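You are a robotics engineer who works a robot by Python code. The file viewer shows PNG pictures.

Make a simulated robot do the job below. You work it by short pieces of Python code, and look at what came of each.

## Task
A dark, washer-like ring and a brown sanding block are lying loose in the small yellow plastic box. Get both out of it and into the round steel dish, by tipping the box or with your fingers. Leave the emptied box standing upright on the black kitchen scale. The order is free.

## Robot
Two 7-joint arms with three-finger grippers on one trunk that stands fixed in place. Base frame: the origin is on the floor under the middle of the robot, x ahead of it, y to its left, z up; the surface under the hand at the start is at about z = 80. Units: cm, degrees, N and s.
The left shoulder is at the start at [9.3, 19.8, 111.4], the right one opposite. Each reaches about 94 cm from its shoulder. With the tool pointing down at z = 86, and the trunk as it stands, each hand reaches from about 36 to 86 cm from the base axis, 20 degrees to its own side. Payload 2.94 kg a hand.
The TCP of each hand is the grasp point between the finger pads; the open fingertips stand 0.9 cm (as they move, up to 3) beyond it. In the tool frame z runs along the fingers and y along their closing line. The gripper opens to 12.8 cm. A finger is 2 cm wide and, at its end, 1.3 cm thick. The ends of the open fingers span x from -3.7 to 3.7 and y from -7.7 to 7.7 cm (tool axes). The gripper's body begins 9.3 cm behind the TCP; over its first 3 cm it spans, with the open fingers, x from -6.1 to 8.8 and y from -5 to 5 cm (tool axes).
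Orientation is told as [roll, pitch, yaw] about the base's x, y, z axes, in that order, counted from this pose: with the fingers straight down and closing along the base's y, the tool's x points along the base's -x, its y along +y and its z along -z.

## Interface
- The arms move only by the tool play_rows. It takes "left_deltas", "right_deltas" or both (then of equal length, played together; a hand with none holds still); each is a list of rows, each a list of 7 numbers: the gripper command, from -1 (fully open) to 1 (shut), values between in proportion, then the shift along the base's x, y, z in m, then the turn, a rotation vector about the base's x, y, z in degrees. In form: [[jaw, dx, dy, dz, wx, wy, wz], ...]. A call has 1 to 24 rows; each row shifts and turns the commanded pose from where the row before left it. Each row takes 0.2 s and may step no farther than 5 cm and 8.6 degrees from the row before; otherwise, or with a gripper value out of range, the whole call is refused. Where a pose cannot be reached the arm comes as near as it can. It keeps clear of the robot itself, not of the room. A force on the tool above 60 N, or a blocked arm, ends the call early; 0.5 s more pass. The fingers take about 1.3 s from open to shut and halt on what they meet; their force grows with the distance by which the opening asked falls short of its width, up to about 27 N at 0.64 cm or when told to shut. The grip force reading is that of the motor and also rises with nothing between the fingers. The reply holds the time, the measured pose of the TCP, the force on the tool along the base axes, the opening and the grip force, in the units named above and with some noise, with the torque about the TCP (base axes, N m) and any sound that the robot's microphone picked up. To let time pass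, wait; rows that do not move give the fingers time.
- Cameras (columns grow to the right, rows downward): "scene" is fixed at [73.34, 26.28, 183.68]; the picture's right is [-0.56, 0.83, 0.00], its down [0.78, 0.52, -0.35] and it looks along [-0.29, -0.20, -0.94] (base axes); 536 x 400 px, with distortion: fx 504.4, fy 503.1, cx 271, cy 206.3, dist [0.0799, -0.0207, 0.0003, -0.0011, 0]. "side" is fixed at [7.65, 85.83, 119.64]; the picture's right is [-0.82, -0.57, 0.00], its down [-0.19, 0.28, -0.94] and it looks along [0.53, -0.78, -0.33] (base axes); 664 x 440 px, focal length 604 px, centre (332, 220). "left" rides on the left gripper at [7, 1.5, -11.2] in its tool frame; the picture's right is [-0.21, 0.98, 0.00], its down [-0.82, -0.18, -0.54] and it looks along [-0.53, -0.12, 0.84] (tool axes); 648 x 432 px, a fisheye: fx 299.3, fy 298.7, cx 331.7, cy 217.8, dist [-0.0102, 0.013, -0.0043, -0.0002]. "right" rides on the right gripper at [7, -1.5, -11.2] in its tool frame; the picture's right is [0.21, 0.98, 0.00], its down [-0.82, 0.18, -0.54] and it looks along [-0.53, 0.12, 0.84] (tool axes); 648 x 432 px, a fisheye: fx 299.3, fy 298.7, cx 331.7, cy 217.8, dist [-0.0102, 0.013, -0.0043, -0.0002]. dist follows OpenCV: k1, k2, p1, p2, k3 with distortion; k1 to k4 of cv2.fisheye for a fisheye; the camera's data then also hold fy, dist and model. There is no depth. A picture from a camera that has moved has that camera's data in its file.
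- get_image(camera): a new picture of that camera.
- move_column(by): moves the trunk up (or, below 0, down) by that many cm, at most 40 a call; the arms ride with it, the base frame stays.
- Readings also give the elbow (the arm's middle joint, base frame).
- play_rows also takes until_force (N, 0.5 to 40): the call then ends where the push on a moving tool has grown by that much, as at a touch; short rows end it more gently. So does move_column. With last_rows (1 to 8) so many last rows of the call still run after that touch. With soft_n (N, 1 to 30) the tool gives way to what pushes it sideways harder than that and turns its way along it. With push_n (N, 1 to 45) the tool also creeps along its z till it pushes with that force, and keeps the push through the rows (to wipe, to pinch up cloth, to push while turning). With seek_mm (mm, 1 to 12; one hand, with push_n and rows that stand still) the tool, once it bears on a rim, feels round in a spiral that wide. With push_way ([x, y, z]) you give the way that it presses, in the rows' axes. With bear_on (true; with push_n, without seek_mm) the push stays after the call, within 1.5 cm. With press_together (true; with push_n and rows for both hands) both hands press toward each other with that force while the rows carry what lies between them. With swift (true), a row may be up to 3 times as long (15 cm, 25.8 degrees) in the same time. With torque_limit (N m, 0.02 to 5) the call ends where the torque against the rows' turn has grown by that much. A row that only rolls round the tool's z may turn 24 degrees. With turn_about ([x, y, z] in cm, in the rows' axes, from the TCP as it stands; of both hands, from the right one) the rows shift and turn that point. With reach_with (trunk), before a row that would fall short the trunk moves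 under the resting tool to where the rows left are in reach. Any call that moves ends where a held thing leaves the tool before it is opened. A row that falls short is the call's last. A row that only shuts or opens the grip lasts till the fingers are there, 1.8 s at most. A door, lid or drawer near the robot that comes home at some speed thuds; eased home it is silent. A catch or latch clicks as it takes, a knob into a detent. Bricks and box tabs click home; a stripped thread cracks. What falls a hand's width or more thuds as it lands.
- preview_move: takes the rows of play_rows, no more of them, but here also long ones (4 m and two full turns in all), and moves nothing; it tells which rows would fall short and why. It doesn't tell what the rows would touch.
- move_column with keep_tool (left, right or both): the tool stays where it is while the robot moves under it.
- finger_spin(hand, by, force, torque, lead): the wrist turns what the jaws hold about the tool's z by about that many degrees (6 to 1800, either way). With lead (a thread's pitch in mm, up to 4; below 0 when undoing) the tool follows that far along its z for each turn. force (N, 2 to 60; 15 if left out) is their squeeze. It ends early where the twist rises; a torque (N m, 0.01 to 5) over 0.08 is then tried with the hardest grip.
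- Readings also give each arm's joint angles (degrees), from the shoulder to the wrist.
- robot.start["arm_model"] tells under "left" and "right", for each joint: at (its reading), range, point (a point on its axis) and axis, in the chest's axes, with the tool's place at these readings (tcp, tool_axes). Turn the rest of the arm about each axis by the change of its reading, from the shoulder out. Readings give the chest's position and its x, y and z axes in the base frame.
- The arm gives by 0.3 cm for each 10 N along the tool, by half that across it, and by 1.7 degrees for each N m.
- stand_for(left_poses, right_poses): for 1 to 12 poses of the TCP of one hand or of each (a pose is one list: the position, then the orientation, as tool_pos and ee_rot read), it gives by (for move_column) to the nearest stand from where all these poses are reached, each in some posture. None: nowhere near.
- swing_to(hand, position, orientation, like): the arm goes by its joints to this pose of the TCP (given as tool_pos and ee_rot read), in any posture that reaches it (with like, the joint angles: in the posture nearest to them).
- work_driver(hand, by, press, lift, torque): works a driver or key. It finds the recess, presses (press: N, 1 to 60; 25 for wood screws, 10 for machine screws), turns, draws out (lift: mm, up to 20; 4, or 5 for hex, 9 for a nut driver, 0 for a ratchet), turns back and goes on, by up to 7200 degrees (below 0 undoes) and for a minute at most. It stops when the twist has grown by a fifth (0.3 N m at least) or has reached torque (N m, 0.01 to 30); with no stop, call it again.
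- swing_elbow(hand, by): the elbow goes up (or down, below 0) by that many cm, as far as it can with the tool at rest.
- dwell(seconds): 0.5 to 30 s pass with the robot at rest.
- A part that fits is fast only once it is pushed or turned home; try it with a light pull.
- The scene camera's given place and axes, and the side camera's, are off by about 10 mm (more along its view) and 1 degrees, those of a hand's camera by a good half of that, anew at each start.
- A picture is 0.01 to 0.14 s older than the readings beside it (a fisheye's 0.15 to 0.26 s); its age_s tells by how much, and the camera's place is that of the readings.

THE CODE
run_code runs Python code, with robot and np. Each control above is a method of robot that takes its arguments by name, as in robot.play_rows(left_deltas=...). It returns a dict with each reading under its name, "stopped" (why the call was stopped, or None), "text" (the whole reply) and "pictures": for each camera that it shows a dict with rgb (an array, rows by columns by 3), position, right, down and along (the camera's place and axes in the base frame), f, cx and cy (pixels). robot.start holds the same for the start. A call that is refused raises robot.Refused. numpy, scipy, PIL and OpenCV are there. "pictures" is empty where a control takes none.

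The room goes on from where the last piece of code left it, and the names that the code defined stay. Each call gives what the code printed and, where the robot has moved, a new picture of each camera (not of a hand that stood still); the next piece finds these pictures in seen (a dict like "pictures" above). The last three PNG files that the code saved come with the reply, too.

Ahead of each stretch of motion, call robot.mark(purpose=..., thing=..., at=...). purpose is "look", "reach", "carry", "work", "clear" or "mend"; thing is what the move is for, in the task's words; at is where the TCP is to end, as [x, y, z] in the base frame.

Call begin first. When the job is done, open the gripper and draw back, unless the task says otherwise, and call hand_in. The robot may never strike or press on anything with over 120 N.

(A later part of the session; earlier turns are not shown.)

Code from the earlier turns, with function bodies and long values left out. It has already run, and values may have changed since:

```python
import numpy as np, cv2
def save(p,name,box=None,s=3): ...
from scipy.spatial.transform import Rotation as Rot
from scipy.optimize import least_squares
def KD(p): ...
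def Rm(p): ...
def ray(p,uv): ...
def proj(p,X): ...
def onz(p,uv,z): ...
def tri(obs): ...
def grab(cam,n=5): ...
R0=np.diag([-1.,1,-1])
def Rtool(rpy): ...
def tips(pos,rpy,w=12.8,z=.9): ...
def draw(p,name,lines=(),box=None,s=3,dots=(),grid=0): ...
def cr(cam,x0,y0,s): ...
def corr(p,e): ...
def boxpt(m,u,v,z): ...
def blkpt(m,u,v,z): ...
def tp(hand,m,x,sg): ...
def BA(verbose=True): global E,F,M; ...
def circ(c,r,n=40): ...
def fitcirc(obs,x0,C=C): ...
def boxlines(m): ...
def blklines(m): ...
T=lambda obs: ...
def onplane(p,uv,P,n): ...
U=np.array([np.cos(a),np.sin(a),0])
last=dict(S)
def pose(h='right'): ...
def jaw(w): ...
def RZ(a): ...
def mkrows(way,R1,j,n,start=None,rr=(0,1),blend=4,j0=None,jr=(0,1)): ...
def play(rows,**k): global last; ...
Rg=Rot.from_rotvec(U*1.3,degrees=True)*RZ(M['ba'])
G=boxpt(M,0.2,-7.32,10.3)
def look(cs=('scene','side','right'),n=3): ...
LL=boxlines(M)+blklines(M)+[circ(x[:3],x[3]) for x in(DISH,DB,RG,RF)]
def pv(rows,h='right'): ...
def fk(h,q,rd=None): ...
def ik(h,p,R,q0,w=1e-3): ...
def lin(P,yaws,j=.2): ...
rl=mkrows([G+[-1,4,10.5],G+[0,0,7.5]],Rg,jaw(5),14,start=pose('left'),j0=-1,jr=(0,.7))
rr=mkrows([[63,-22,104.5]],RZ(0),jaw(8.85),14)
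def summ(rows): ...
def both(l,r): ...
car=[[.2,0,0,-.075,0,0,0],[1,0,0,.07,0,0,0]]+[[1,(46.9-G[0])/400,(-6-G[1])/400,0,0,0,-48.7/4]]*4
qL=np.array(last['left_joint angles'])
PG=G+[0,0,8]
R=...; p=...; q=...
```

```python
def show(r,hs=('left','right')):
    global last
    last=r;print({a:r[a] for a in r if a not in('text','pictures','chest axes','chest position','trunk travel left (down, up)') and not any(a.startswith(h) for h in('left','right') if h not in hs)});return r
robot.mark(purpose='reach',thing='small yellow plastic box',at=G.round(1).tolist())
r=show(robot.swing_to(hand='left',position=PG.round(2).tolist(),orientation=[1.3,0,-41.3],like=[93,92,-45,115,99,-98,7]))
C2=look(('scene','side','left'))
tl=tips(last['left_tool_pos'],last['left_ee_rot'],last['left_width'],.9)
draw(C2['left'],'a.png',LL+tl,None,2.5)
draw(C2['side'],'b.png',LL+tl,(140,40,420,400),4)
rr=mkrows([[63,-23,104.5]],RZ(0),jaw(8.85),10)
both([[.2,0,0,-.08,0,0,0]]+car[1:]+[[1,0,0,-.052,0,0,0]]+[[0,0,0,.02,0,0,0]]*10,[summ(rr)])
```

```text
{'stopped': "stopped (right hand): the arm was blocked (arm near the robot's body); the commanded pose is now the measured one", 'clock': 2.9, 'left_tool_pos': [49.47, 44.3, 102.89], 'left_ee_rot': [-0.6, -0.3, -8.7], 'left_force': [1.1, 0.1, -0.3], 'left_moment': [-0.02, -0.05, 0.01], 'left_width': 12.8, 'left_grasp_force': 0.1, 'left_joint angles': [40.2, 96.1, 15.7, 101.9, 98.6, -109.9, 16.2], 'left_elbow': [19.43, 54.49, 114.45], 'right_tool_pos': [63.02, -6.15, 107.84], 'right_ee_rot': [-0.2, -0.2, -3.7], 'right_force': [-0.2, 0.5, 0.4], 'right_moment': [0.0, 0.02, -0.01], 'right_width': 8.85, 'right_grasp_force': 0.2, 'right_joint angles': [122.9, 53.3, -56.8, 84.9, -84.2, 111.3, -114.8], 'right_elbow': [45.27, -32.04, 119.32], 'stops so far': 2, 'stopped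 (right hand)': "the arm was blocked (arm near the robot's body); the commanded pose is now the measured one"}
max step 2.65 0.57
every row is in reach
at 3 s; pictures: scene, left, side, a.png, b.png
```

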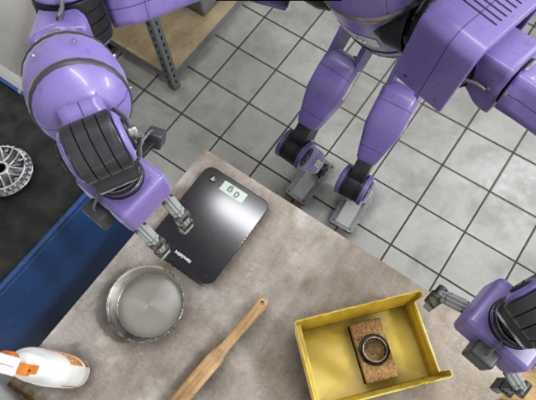

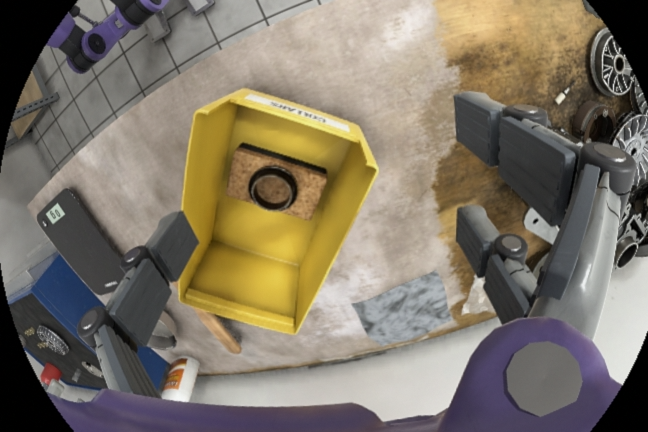

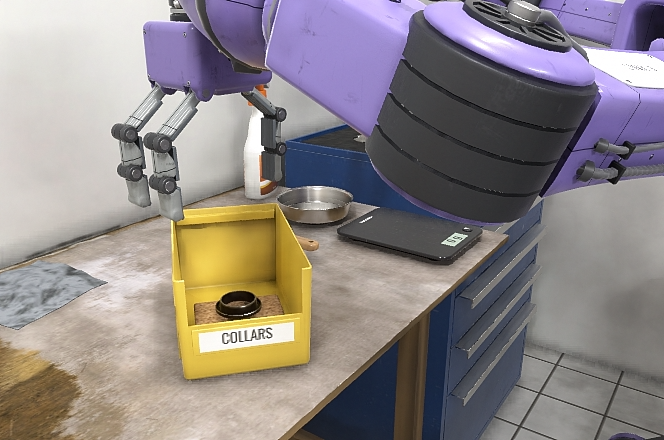

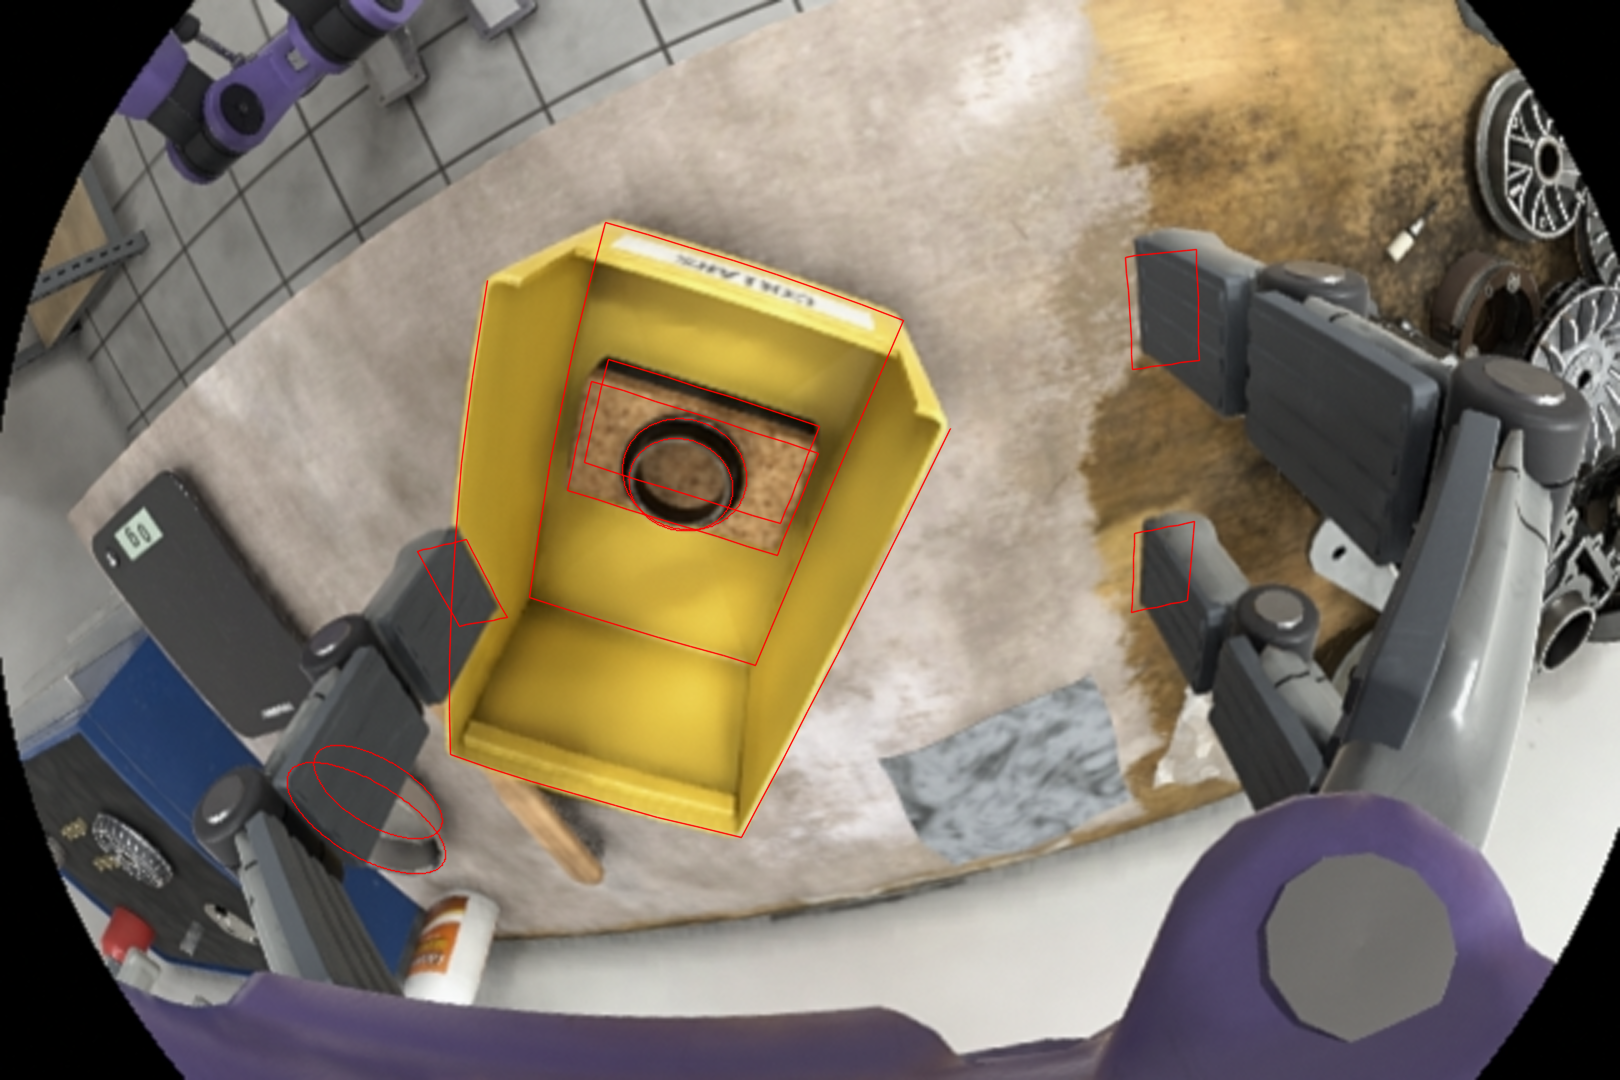

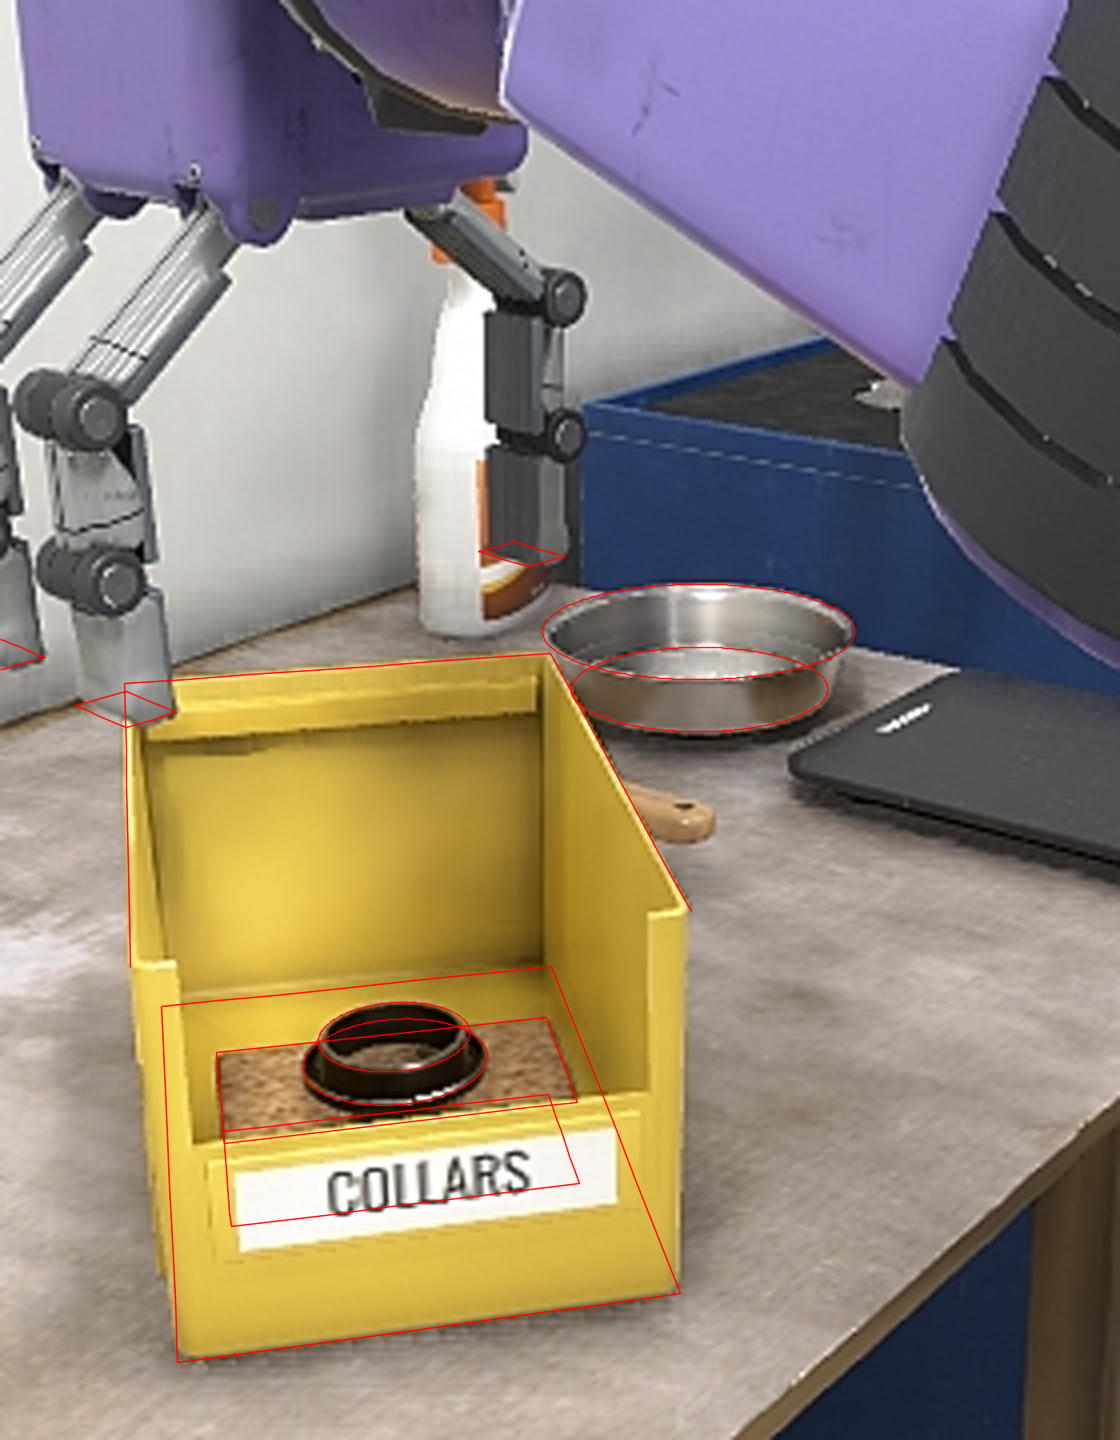

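```python
robot.mark(purpose='mend',thing='right hand away from the body and from the black kitchen scale',at=[62,-23,102])
rr=mkrows([[62,-23,102]],RZ(0),jaw(8.85),8)
r=show(robot.play_rows(right_deltas=rr,left_deltas=[[jaw(5),0,0,0,0,0,0]]*8))
```

```text
max step 3.42 0.71
{'stopped': None, 'clock': 5.0, 'left_tool_pos': [49.25, 44.14, 102.85], 'left_ee_rot': [-0.6, -0.3, -8.7], 'left_force': [-0.2, 0.4, 0.1], 'left_moment': [0.01, 0.03, 0.0], 'left_width': 5.0, 'left_grasp_force': 0.1, 'left_joint angles': [40.0, 95.9, 15.4, 102.0, 98.4, -109.6, 16.1], 'left_elbow': [19.51, 54.91, 114.87], 'right_tool_pos': [62.02, -23.01, 102.08], 'right_ee_rot': [0.2, 0.2, -0.3], 'right_force': [-0.1, -0.3, -0.8], 'right_moment': [-0.02, 0.01, 0.01], 'right_width': 8.9, 'right_grasp_force': 0.1, 'right_joint angles': [114.5, 76.6, -62.5, 94.5, -81.0, 101.2, -133.6], 'right_elbow': [37.19, -44.59, 118.86], "left joints allow a turn about the tool's z of": [180.0, -150.0], "right joints allow a turn about the tool's z of": [120.0, -30.0], 'stops so far': 2}
at 5 s; pictures: scene, right, left, side
```

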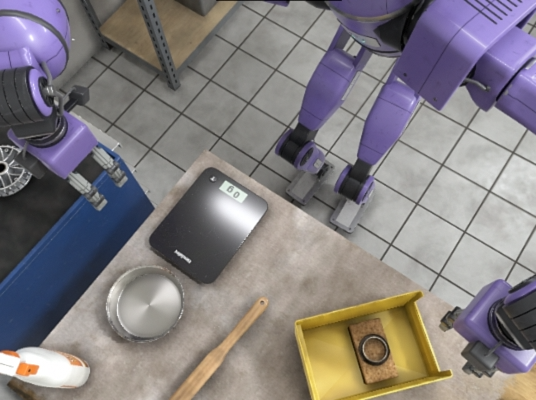

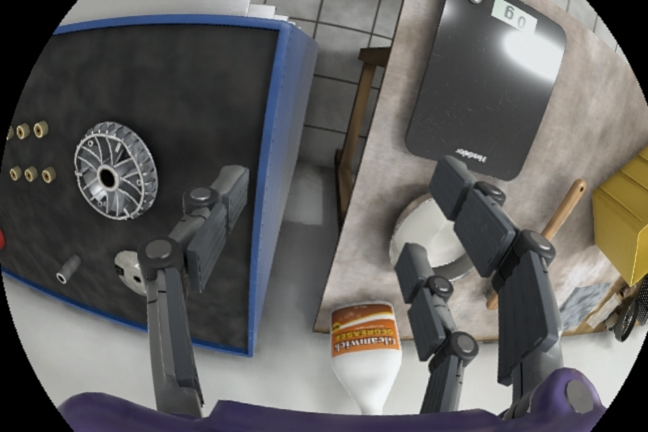

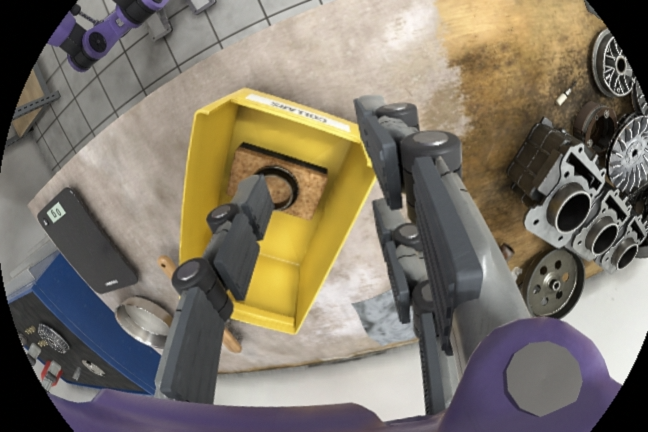

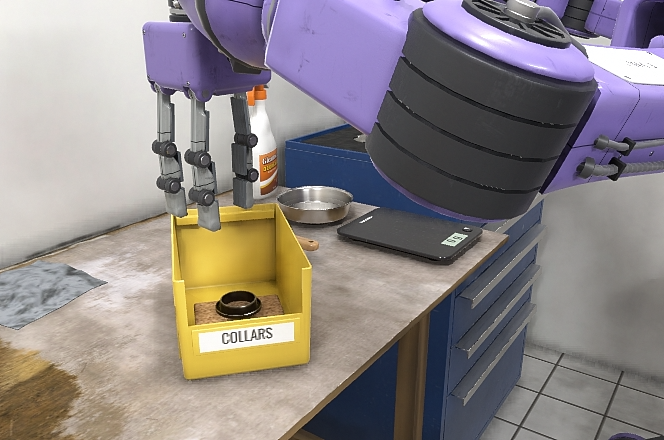

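```python
def ik6(h,p,R,q0,j6):
    def res(q):
        P,Rt=fk(h,q);return np.r_[P[-1]-p,Rot.from_matrix(Rt@(R.as_matrix()@R0).T).as_rotvec(degrees=True)*.5,q[5]-j6]
    return least_squares(res,np.array(q0,float)).x
for p in([63,3,107.8],[58,8,107.2],[55,18,104.5],[52.6,28.6,99],[54,-4,110],[73,-5,104],[46.9,6,108.2],[63,12,105.8],[63,21.5,98.8]):
    print(p,ik6('right',np.array(p),RZ(-4),[120,50,-55,85,-85,112,-100],114).round(0))
for p in([46.9,-6,97],[46.9,-6,94],[46.9,-6,92],[46.9,-6,99.5],[49,8,97]):
    print('L',p,[ik6('left',np.array(p),RZ(-90),[115,42,-58,114,93,-105,7],-j)[:2].round(0) for j in(95,100,105)])
for p in([54,-4,100],[68,-5,100],[73.4,-5.4,92],[73.4,-5.4,85]):
    print('R',p,[ik6('right',np.array(p),RZ(0),[120,50,-55,85,-85,112,-100],j)[:2].round(0) for j in(90,95,100,105)])
C3=look(('scene','side','left','right'))
tl=tips(last['left_tool_pos'],last['left_ee_rot'],last['left_width']+.2,3.0)
draw(C3['left'],'a.png',tl,(180,70,480,300),5)
draw(C3['side'],'b.png',tl,(130,120,290,250),8)
```

```text
[63, 3, 107.8] [ 123.   39.  -53.   77.  -90.  114. -110.]
[58, 8, 107.2] [123.  35. -52.  84. -89. 114. -99.]
[55, 18, 104.5] [123.  20. -51.  77. -96. 114. -94.]
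[52.6, 28.6, 99] [ 120.    1.  -44.   61. -114.  114.  -98.]
[54, -4, 110] [122.  55. -51. 102. -77. 114. -98.]
[73, -5, 104] [ 118.   37.  -45.   57. -107.  114. -134.]
[46.9, 6, 108.2] [122.  40. -50. 107. -78. 114. -79.]
[63, 12, 105.8] [ 124.   25.  -50.   67.  -99.  114. -109.]
[63, 21.5, 98.8] [ 119.    5.  -37.   51. -124.  114. -116.]
L [46.9, -6, 97] [array([122.,  46.]), array([118.,  44.]), array([113.,  42.])]
L [46.9, -6, 94] [array([118.,  45.]), array([113.,  43.]), array([109.,  41.])]
L [46.9, -6, 92] [array([115.,  44.]), array([111.,  42.]), array([106.,  40.])]
L [46.9, -6, 99.5] [array([126.,  47.]), array([121.,  45.]), array([117.,  43.])]
L [49, 8, 97] [array([115.,  68.]), array([109.,  65.]), array([104.,  63.])]
R [54, -4, 100] [array([130.,  62.]), array([124.,  61.]), array([118.,  59.]), array([113.,  56.])]
R [68, -5, 100] [array([132.,  52.]), array([127.,  51.]), array([122.,  50.]), array([117.,  48.])]
R [73.4, -5.4, 92] [array([120.,  44.]), array([116.,  43.]), array([111.,  40.]), array([108.,  37.])]
R [73.4, -5.4, 85] [array([110.,  41.]), array([106.,  39.]), array([102.,  36.]), array([98., 32.])]
at 5 s; pictures: a.png, b.png
```

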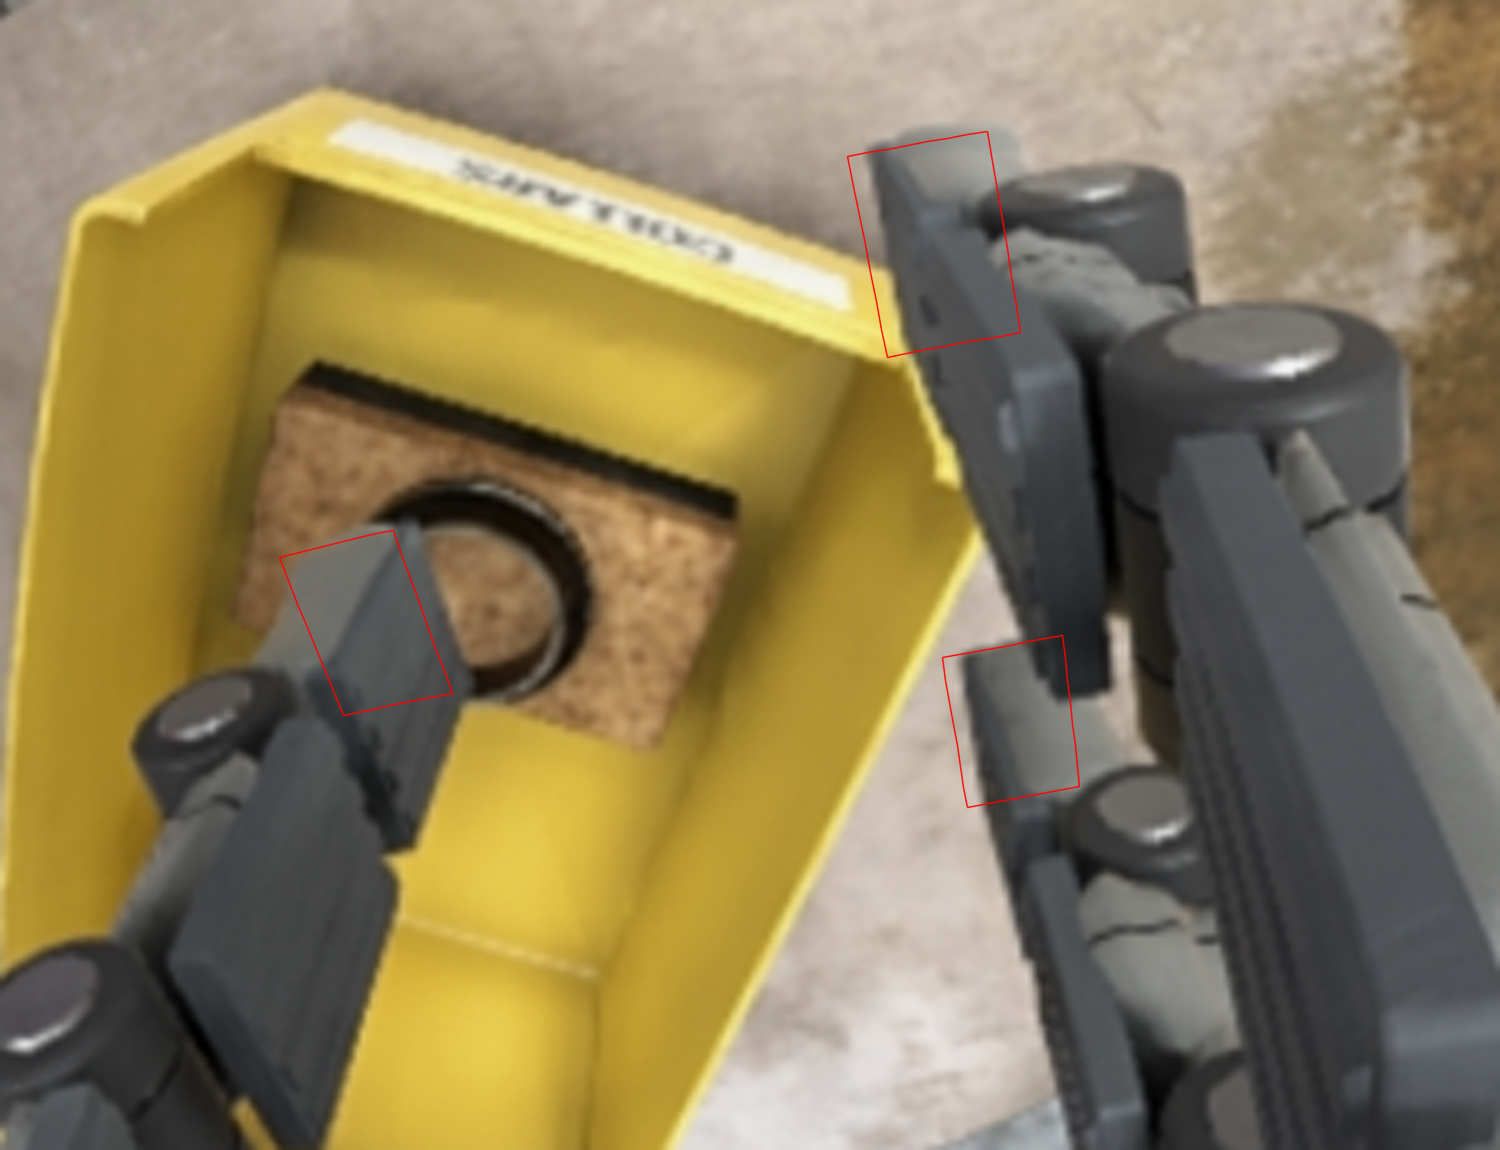

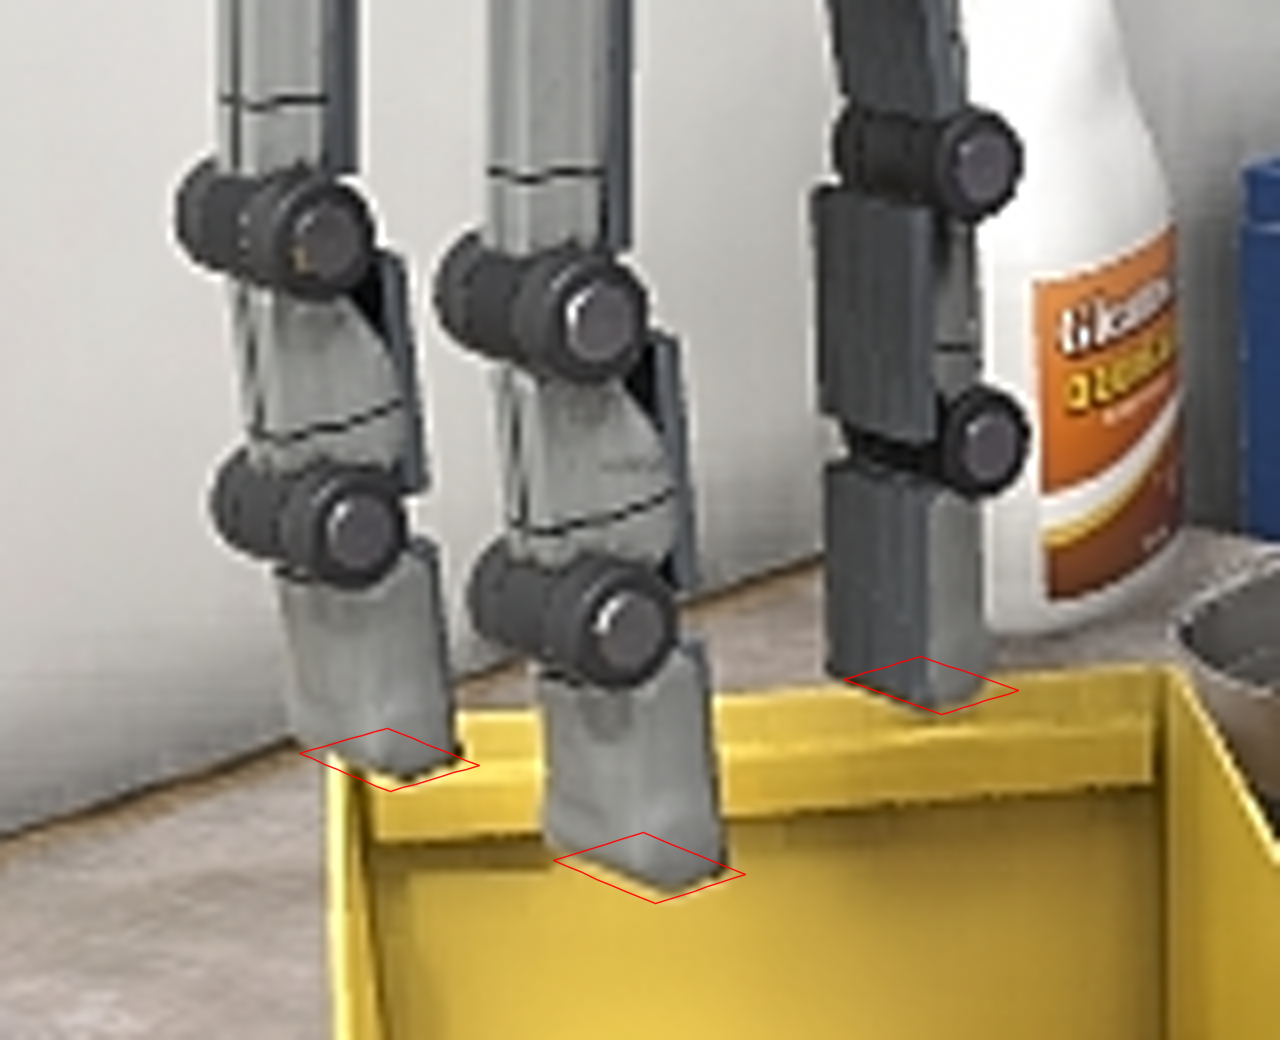

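```python
for z in(112,115,118,121,125,130):
    print(z,robot.stand_for(right_poses=[[54,-4,z,0,0,0]])['text'],[ (x,robot.stand_for(right_poses=[[54,-4,z,0,0,0],[x,-5.4,84,0,0,0]])['text']) for x in(73.4,75,77)])
print([(x,robot.stand_for(right_poses=[[x,-5.4,84,0,0,0]])['text']) for x in(75,77,79,81)])
q=np.array(last['right_joint angles'])
path=[[62,-23,102],[54,-4,100],[54,-4,88],[54,-4,99],[66,-5,99],[73.4,-5.4,92],[73.4,-5.4,84.5],[73.4,-5.4,92],[67,-5,99],[54,-4,99],[54,-4,86],[54,-4,100],[68,-5,100]]
for a,b in zip(path[:-1],path[1:]):
    for p in np.linspace(a,b,5)[1:]: q,e=ik('right',p,RZ(0),q)
    print(b,q.round(0))
```

```text
112 by: 10.0 [(73.4, 'by: None'), (75, 'by: None'), (77, 'by: None')]
115 by: 10.0 [(73.4, 'by: None'), (75, 'by: None'), (77, 'by: None')]
118 by: 10.0 [(73.4, 'by: None'), (75, 'by: None'), (77, 'by: None')]
121 by: 10.0 [(73.4, 'by: -10.0'), (75, 'by: -10.0'), (77, 'by: -10.0')]
125 by: 20.0 [(73.4, 'by: None'), (75, 'by: None'), (77, 'by: None')]
130 by: 20.0 [(73.4, 'by: None'), (75, 'by: None'), (77, 'by: None')]
[(75, 'by: -10.0'), (77, 'by: -10.0'), (79, 'by: None'), (81, 'by: None')]
[54, -4, 100] [ 119.   59.  -65.  109.  -80.   99. -102.]
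[54, -4, 88] [ 109.   57.  -71.  111.  -92.   90. -102.]
[54, -4, 99] [ 118.   59.  -65.  109.  -81.   98. -102.]
[66, -5, 99] [ 120.   52.  -68.   82.  -86.   99. -122.]
[73.4, -5.4, 92] [ 117.   43.  -71.   62.  -91.   93. -135.]
[73.4, -5.4, 84.5] [ 112.   41.  -73.   61.  -94.   87. -136.]
[73.4, -5.4, 92] [ 117.   43.  -71.   62.  -91.   93. -135.]
[67, -5, 99] [ 121.   51.  -68.   80.  -86.   99. -124.]
[54, -4, 99] [ 119.   59.  -65.  109.  -81.   98. -102.]
[54, -4, 86] [ 108.   57.  -72.  110.  -94.   88. -102.]
[54, -4, 100] [ 120.   59.  -65.  109.  -80.   99. -103.]
[68, -5, 100] [ 122.   50.  -68.   76.  -86.  100. -126.]
at 5 s; pictures: scene, side
```

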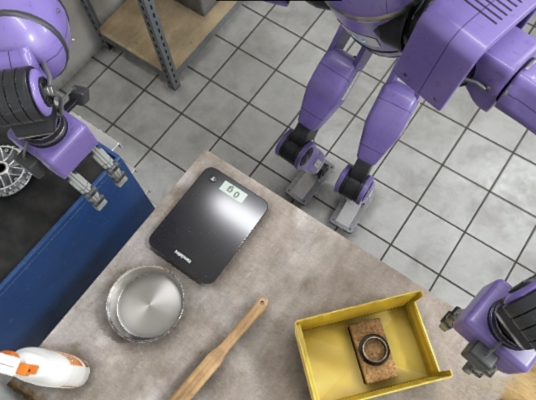

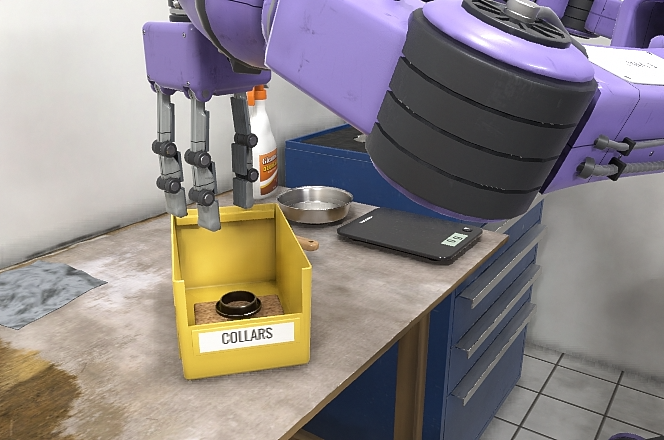

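```python
robot.mark(purpose='reach',thing='small yellow plastic box',at=G.round(1).tolist())
r=show(robot.swing_to(hand='left',position=PG.round(2).tolist(),orientation=[1.3,0,-41.3],like=[88,90,-38,115,97,-101,7]))
C2=look(('scene','side','left'))
tl=tips(last['left_tool_pos'],last['left_ee_rot'],last['left_width'],2.95)
draw(C2['left'],'a.png',LL+tl,None,2.5)
draw(C2['side'],'b.png',LL+tl,(140,140,420,400),4)
pv([[.2,0,0,-.08,0,0,0]]+car[1:]+[[1,0,0,-.052,0,0,0]]+[[0,0,0,.02,0,0,0]]*10,'left')
```

```text
{'stopped': None, 'clock': 7.4, 'left_tool_pos': [52.56, 28.49, 98.19], 'left_ee_rot': [1.3, 0.0, -41.3], 'left_force': [-0.7, 0.3, -0.6], 'left_moment': [0.04, 0.03, 0.01], 'left_width': 5.0, 'left_grasp_force': 0.2, 'left_joint angles': [88.1, 89.9, -38.8, 114.9, 97.8, -100.3, 8.2], 'left_elbow': [28.44, 51.23, 115.51], 'right_tool_pos': [62.04, -22.98, 102.07], 'right_ee_rot': [0.2, 0.2, -0.3], 'right_force': [0.3, -0.5, -0.3], 'right_moment': [0.01, 0.0, -0.01], 'right_width': 8.82, 'right_grasp_force': 0.1, 'right_joint angles': [114.5, 76.5, -62.5, 94.5, -81.1, 101.3, -133.6], 'right_elbow': [37.19, -44.59, 118.86], 'stops so far': 2}
left hand would fall short: row 4, 5, 6, 7, 8, 9, 10, 11, 12, 13, 14, 15, 16, 17 (row 4: the arm would meet the robot's body; short by 0.8 cm and 1.0 degrees; the last pose is in reach with the trunk moved by 20.0 cm; with reach_with the robot looks for a place from which the rows are in reach)
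at 7 s; pictures: scene, left, side, a.png, b.png
```

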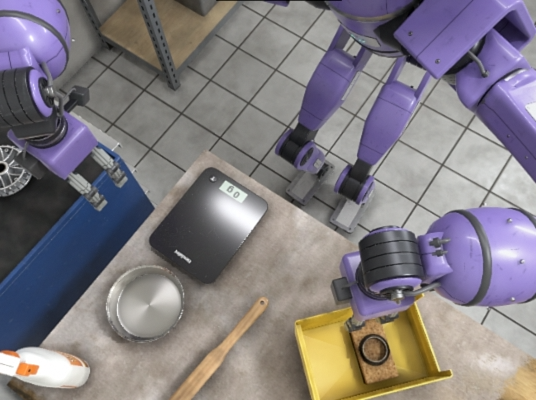

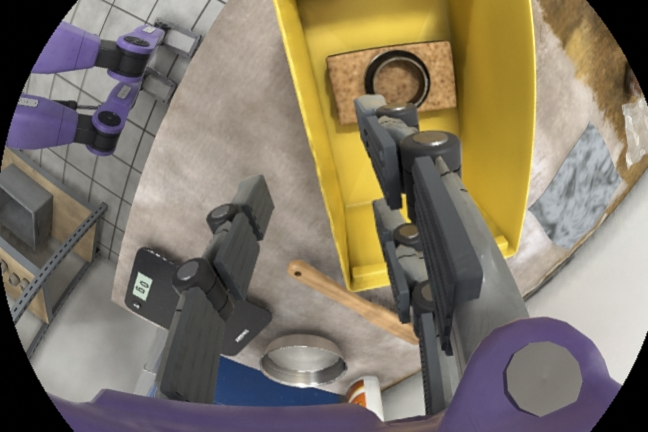

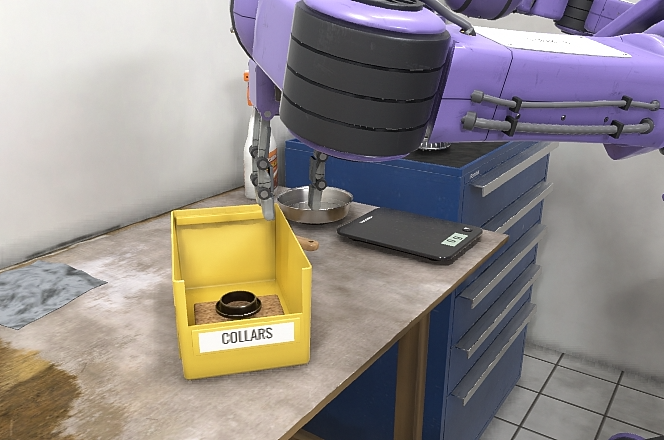

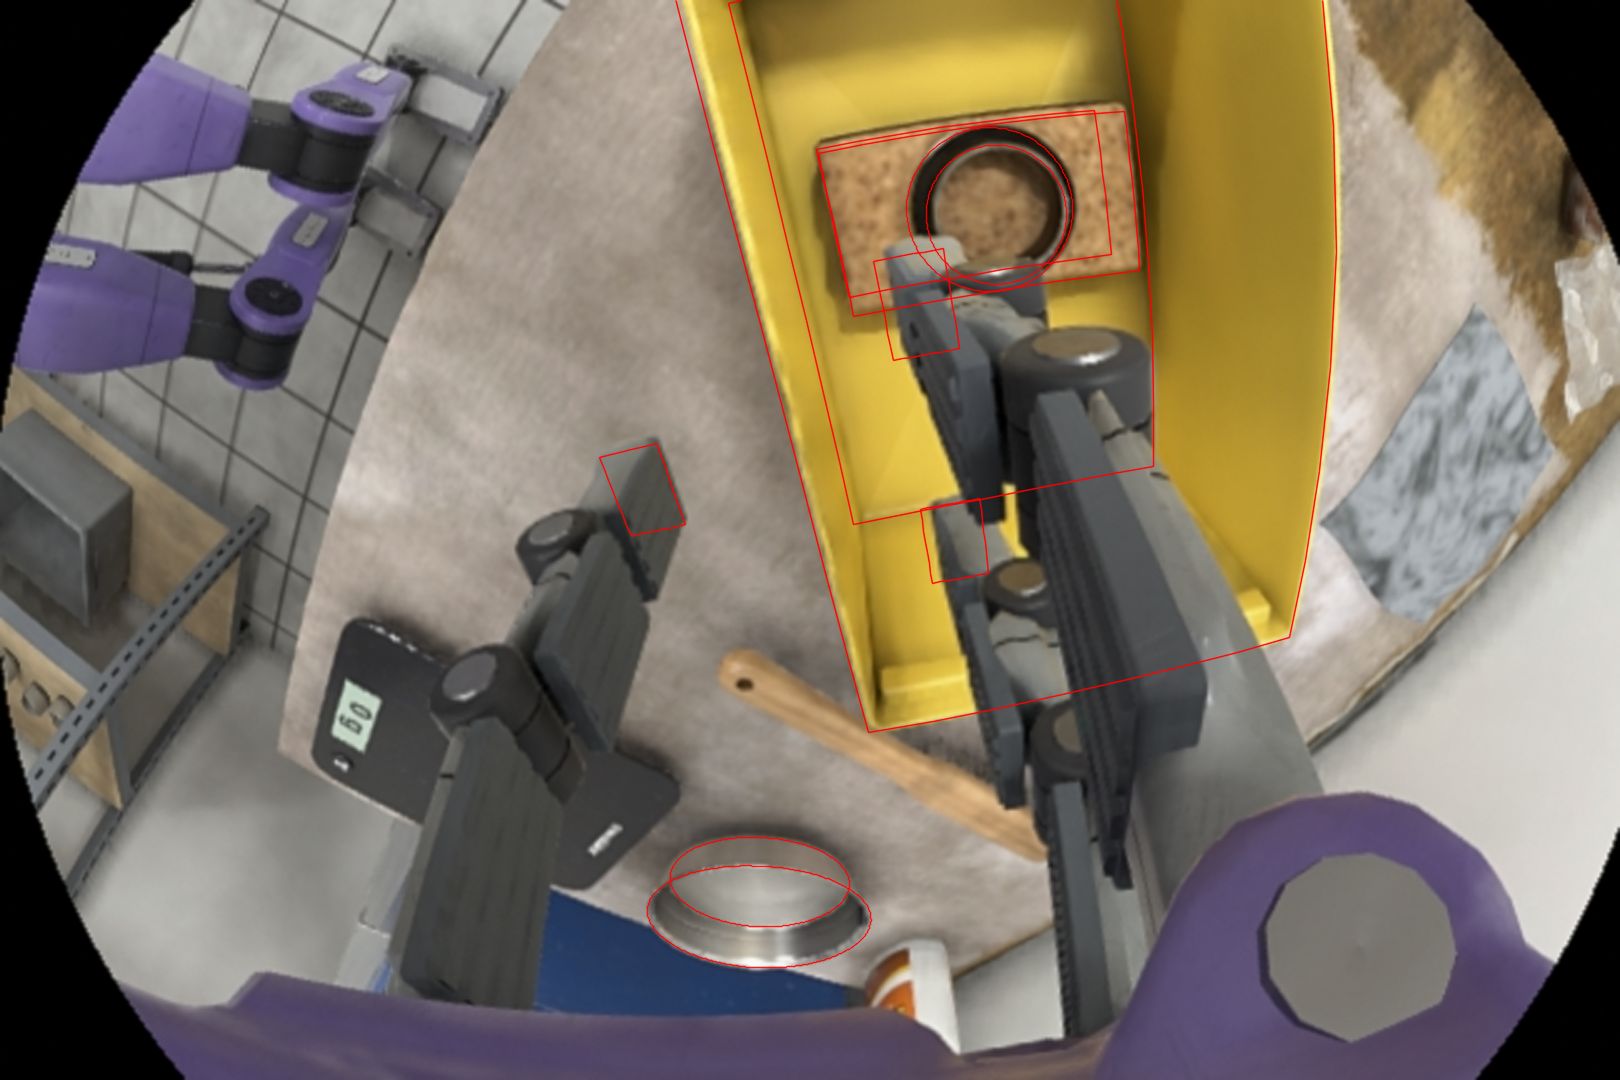

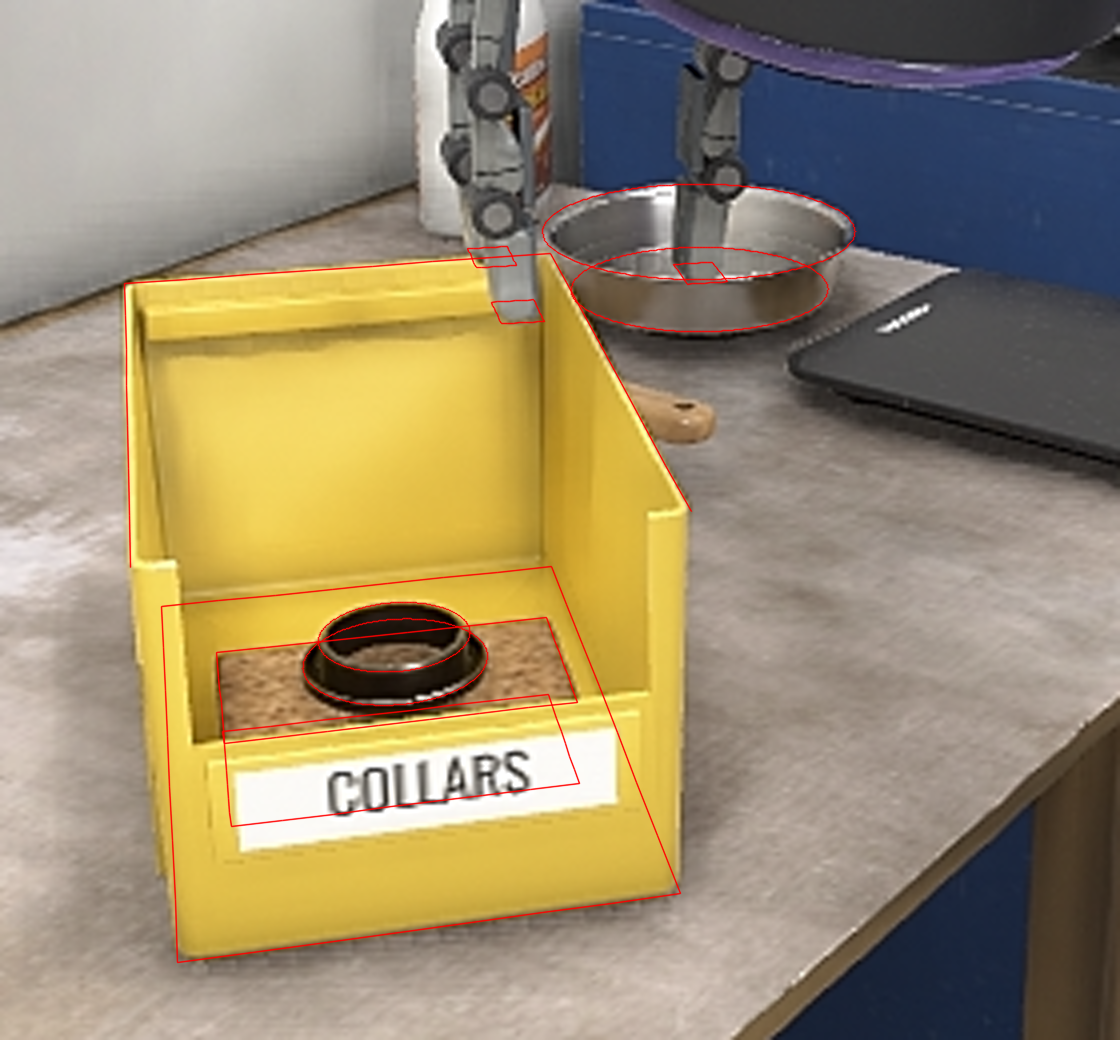

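```python
def linL(P,yaws,j=.2,k=1):
    p,R=pose('left');y=R.as_euler('xyz',degrees=True)[2];rows=[]
    for q,w in zip(P,yaws):
        q=np.array(q,float);rows.append([j,*((q-p)/100).tolist(),0,0,float(w-y)]);p=q;y=w
    return rows
def short(rows,h='left'):
    t=robot.preview_move(**{h+'_deltas':rows})['text'];return t if 'every' in t else t[t.find('row'):t.find('degrees')+7]
for z in(97,95,93):
    for end,yw in(([46.9,-6],-90),([49,-11],-41.3),([46.9,-6],0),([61.3,-6],90),([61.3,-6],-90)):
        P=[[G[0],G[1],90.3]]+[list(p)+[z] for p in np.linspace(G[:2],end,11)]
        print(z,end,yw,short(linL(P,[-41.3]+list(np.linspace(-41.3,yw,11)))))
```

```text
97 [46.9, -6] -90 row 7, 8, 9, 10, 11, 12 (row 7: the arm would meet the robot's body; short by 1.0 cm and 1.0 degrees
97 [49, -11] -41.3 row 6, 7, 8, 9, 10, 11, 12 (row 6: the arm would meet the robot's body; short by 1.0 cm and 0.0 degrees
97 [46.9, -6] 0 row 7, 8, 9, 10, 11, 12 (row 7: the arm would meet the robot's body; short by 1.9 cm and 2.0 degrees
97 [61.3, -6] 90 row 6, 7, 8, 9, 10, 11, 12 (row 6: the arm would meet the robot's body; short by 1.6 cm and 6.0 degrees
97 [61.3, -6] -90 row 6, 7, 8, 9, 10, 11, 12 (row 6: the arm would meet the robot's body; short by 1.2 cm and 2.0 degrees
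95 [46.9, -6] -90 row 8, 9, 10, 11, 12 (row 8: the arm would meet the robot's body; short by 1.2 cm and 2.0 degrees
95 [49, -11] -41.3 row 7, 8, 9, 10, 11, 12 (row 7: the arm would meet the robot's body; short by 2.1 cm and 0.0 degrees
95 [46.9, -6] 0 row 8, 9, 10, 11, 12 (row 8: the arm would meet the robot's body; short by 2.2 cm and 3.0 degrees
95 [61.3, -6] 90 row 7, 8, 9, 10, 11, 12 (row 7: the arm would meet the robot's body; short by 2.2 cm and 9.0 degrees
95 [61.3, -6] -90 row 7, 8, 9, 10, 11, 12 (row 7: the arm would meet the robot's body; short by 2.5 cm and 3.0 degrees
93 [46.9, -6] -90 row 9, 10, 11, 12 (row 9: the arm would meet the robot's body; short by 1.2 cm and 2.0 degrees
93 [49, -11] -41.3 row 8, 9, 10, 11, 12 (row 8: the arm would meet the robot's body; short by 2.0 cm and 0.0 degrees
93 [46.9, -6] 0 row 9, 10, 11, 12 (row 9: the arm would meet the robot's body; short by 3.0 cm and 4.0 degrees
93 [61.3, -6] 90 row 8, 9, 10, 11, 12 (row 8: the arm would meet the robot's body; short by 2.8 cm and 11.0 degrees
93 [61.3, -6] -90 row 8, 9, 10, 11, 12 (row 8: the arm would meet the robot's body; short by 1.1 cm and 1.0 degrees
at 7 s; pictures: scene, side
```

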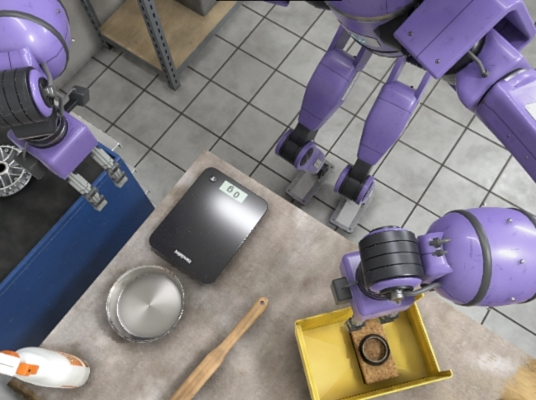

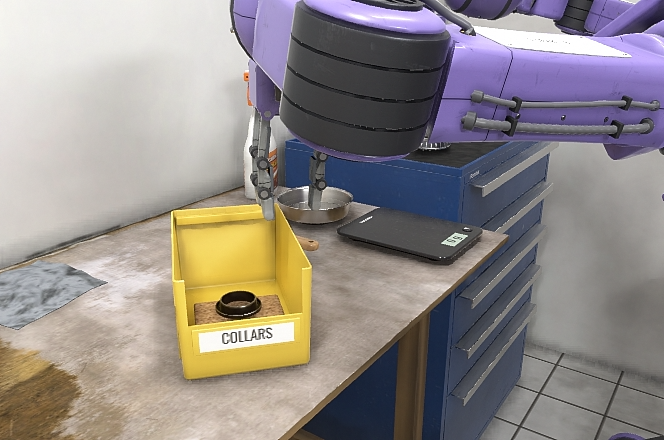

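```python
def chain(poses,h='left',j=.2):
    p,R=pose(h);rows=[]
    for q,Rn in poses:
        q=np.array(q,float);rows.append([j,*((q-p)/100).tolist(),*(Rn*R.inv()).as_rotvec(degrees=True).tolist()]);p=q;R=Rn
    return rows
def sim(rows,h='left',q=None,start=None,sub=3,every=1):
    q=np.array(last[h+'_joint angles']) if q is None else q;p,R=start or pose(h)
    for i,row in enumerate(rows):
        for k in range(sub):
            p=p+np.array(row[1:4])*100/sub;R=Rot.from_rotvec(np.array(row[4:])/sub,degrees=True)*R
            q,e=ik(h,p,R,q)
        if i%every==0 or i==len(rows)-1: print('   ',p,q.round(0),round(e,2),fk(h,q)[0][3])
    return q
for tilt in(25,32):
    Rt=Rg*Rot.from_euler('y',-tilt,degrees=True)
    print(tilt,'tool z',Rt.as_matrix()@R0[:,2],U)
    G2=G+[0,0,.5]
    ps=[(G2,Rt),(G2+[0,0,6],Rt)]+[(list(G2[:2]+(np.array([46.9,-6])-G2[:2])*t)+[G2[2]+6],RZ(-48.7*t)*Rt) for t in(.25,.5,.75,1)]+[([46.9,-6,92.5],RZ(-48.7)*Rt),([46.9,-6,100],RZ(-48.7)*Rt)]
    rows=chain(ps);print(short(rows+[[0,0,0,.02,0,0,0]]*10));sim(rows)
```

```text
25 tool z [ 0.33 -0.26 -0.91] [ 0.75 -0.66  0.  ]
row 8, 10, 11, 12, 13, 14, 15, 16, 17, 18 (row 8: the arm would meet the robot's body; short by 3.6 cm and 0.0 degrees
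    [52.59 28.58 90.76] [ 69. 110. -45. 126.  97. -47.   0.] 0.0 [ 18.49  53.66 122.22]
    [52.59 28.58 96.76] [ 73. 114. -41. 126. 106. -53.  -3.] 0.0 [ 17.07  53.28 124.31]
    [51.17 19.94 96.76] [ 79. 101. -38. 130. 100. -63.   1.] 0.0 [ 22.77  53.3  118.91]
    [49.75 11.29 96.76] [ 88.  86. -41. 132.  95. -72.   4.] 0.0 [ 30.48  50.31 113.81]
    [48.32  2.65 96.76] [ 96.  70. -46. 130.  92. -78.   3.] 0.0 [ 37.88  44.3  110.7 ]
    [46.9  -6.   96.76] [102.  56. -51. 124.  91. -81.   0.] 0.0 [ 43.5   36.43 109.23]
    [46.9 -6.  92.5] [ 98.  55. -54. 125.  85. -78.  -1.] 0.0 [ 42.9   36.84 106.86]
    [ 46.9  -6.  100. ] [106.  56. -49. 123.  94. -83.   1.] 0.0 [ 43.89  36.03 111.06]
32 tool z [ 0.41 -0.34 -0.85] [ 0.75 -0.66  0.  ]
row 8, 12, 13, 14, 15, 16, 17, 18 (row 8: the arm would meet the robot's body; short by 0.9 cm and 0.0 degrees
    [52.59 28.58 90.76] [ 69. 115. -51. 128.  99. -34.  -4.] 0.0 [ 16.72  53.37 124.2 ]
    [52.59 28.58 96.76] [ 74. 119. -47. 128. 109. -40.  -8.] 0.0 [ 14.78  52.78 126.43]
    [51.17 19.94 96.76] [ 77. 108. -42. 132. 102. -49.  -4.] 0.0 [ 19.78  53.57 121.56]
    [49.75 11.29 96.76] [ 85.  92. -43. 134.  96. -59.  -0.] 0.0 [ 27.39  51.88 115.66]
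    [48.32  2.65 96.76] [ 93.  76. -47. 132.  93. -67.   0.] 0.0 [ 35.4   46.72 111.56]
    [46.9  -6.   96.76] [100.  61. -52. 126.  92. -71.  -3.] 0.0 [ 41.85  39.19 109.42]
    [46.9 -6.  92.5] [ 96.  60. -55. 127.  86. -68.  -4.] 0.0 [ 41.28  39.5  107.11]
    [ 46.9  -6.  100. ] [104.  61. -50. 126.  96. -73.  -2.] 0.0 [ 42.23  38.86 111.17]
at 7 s; pictures: scene, side
```

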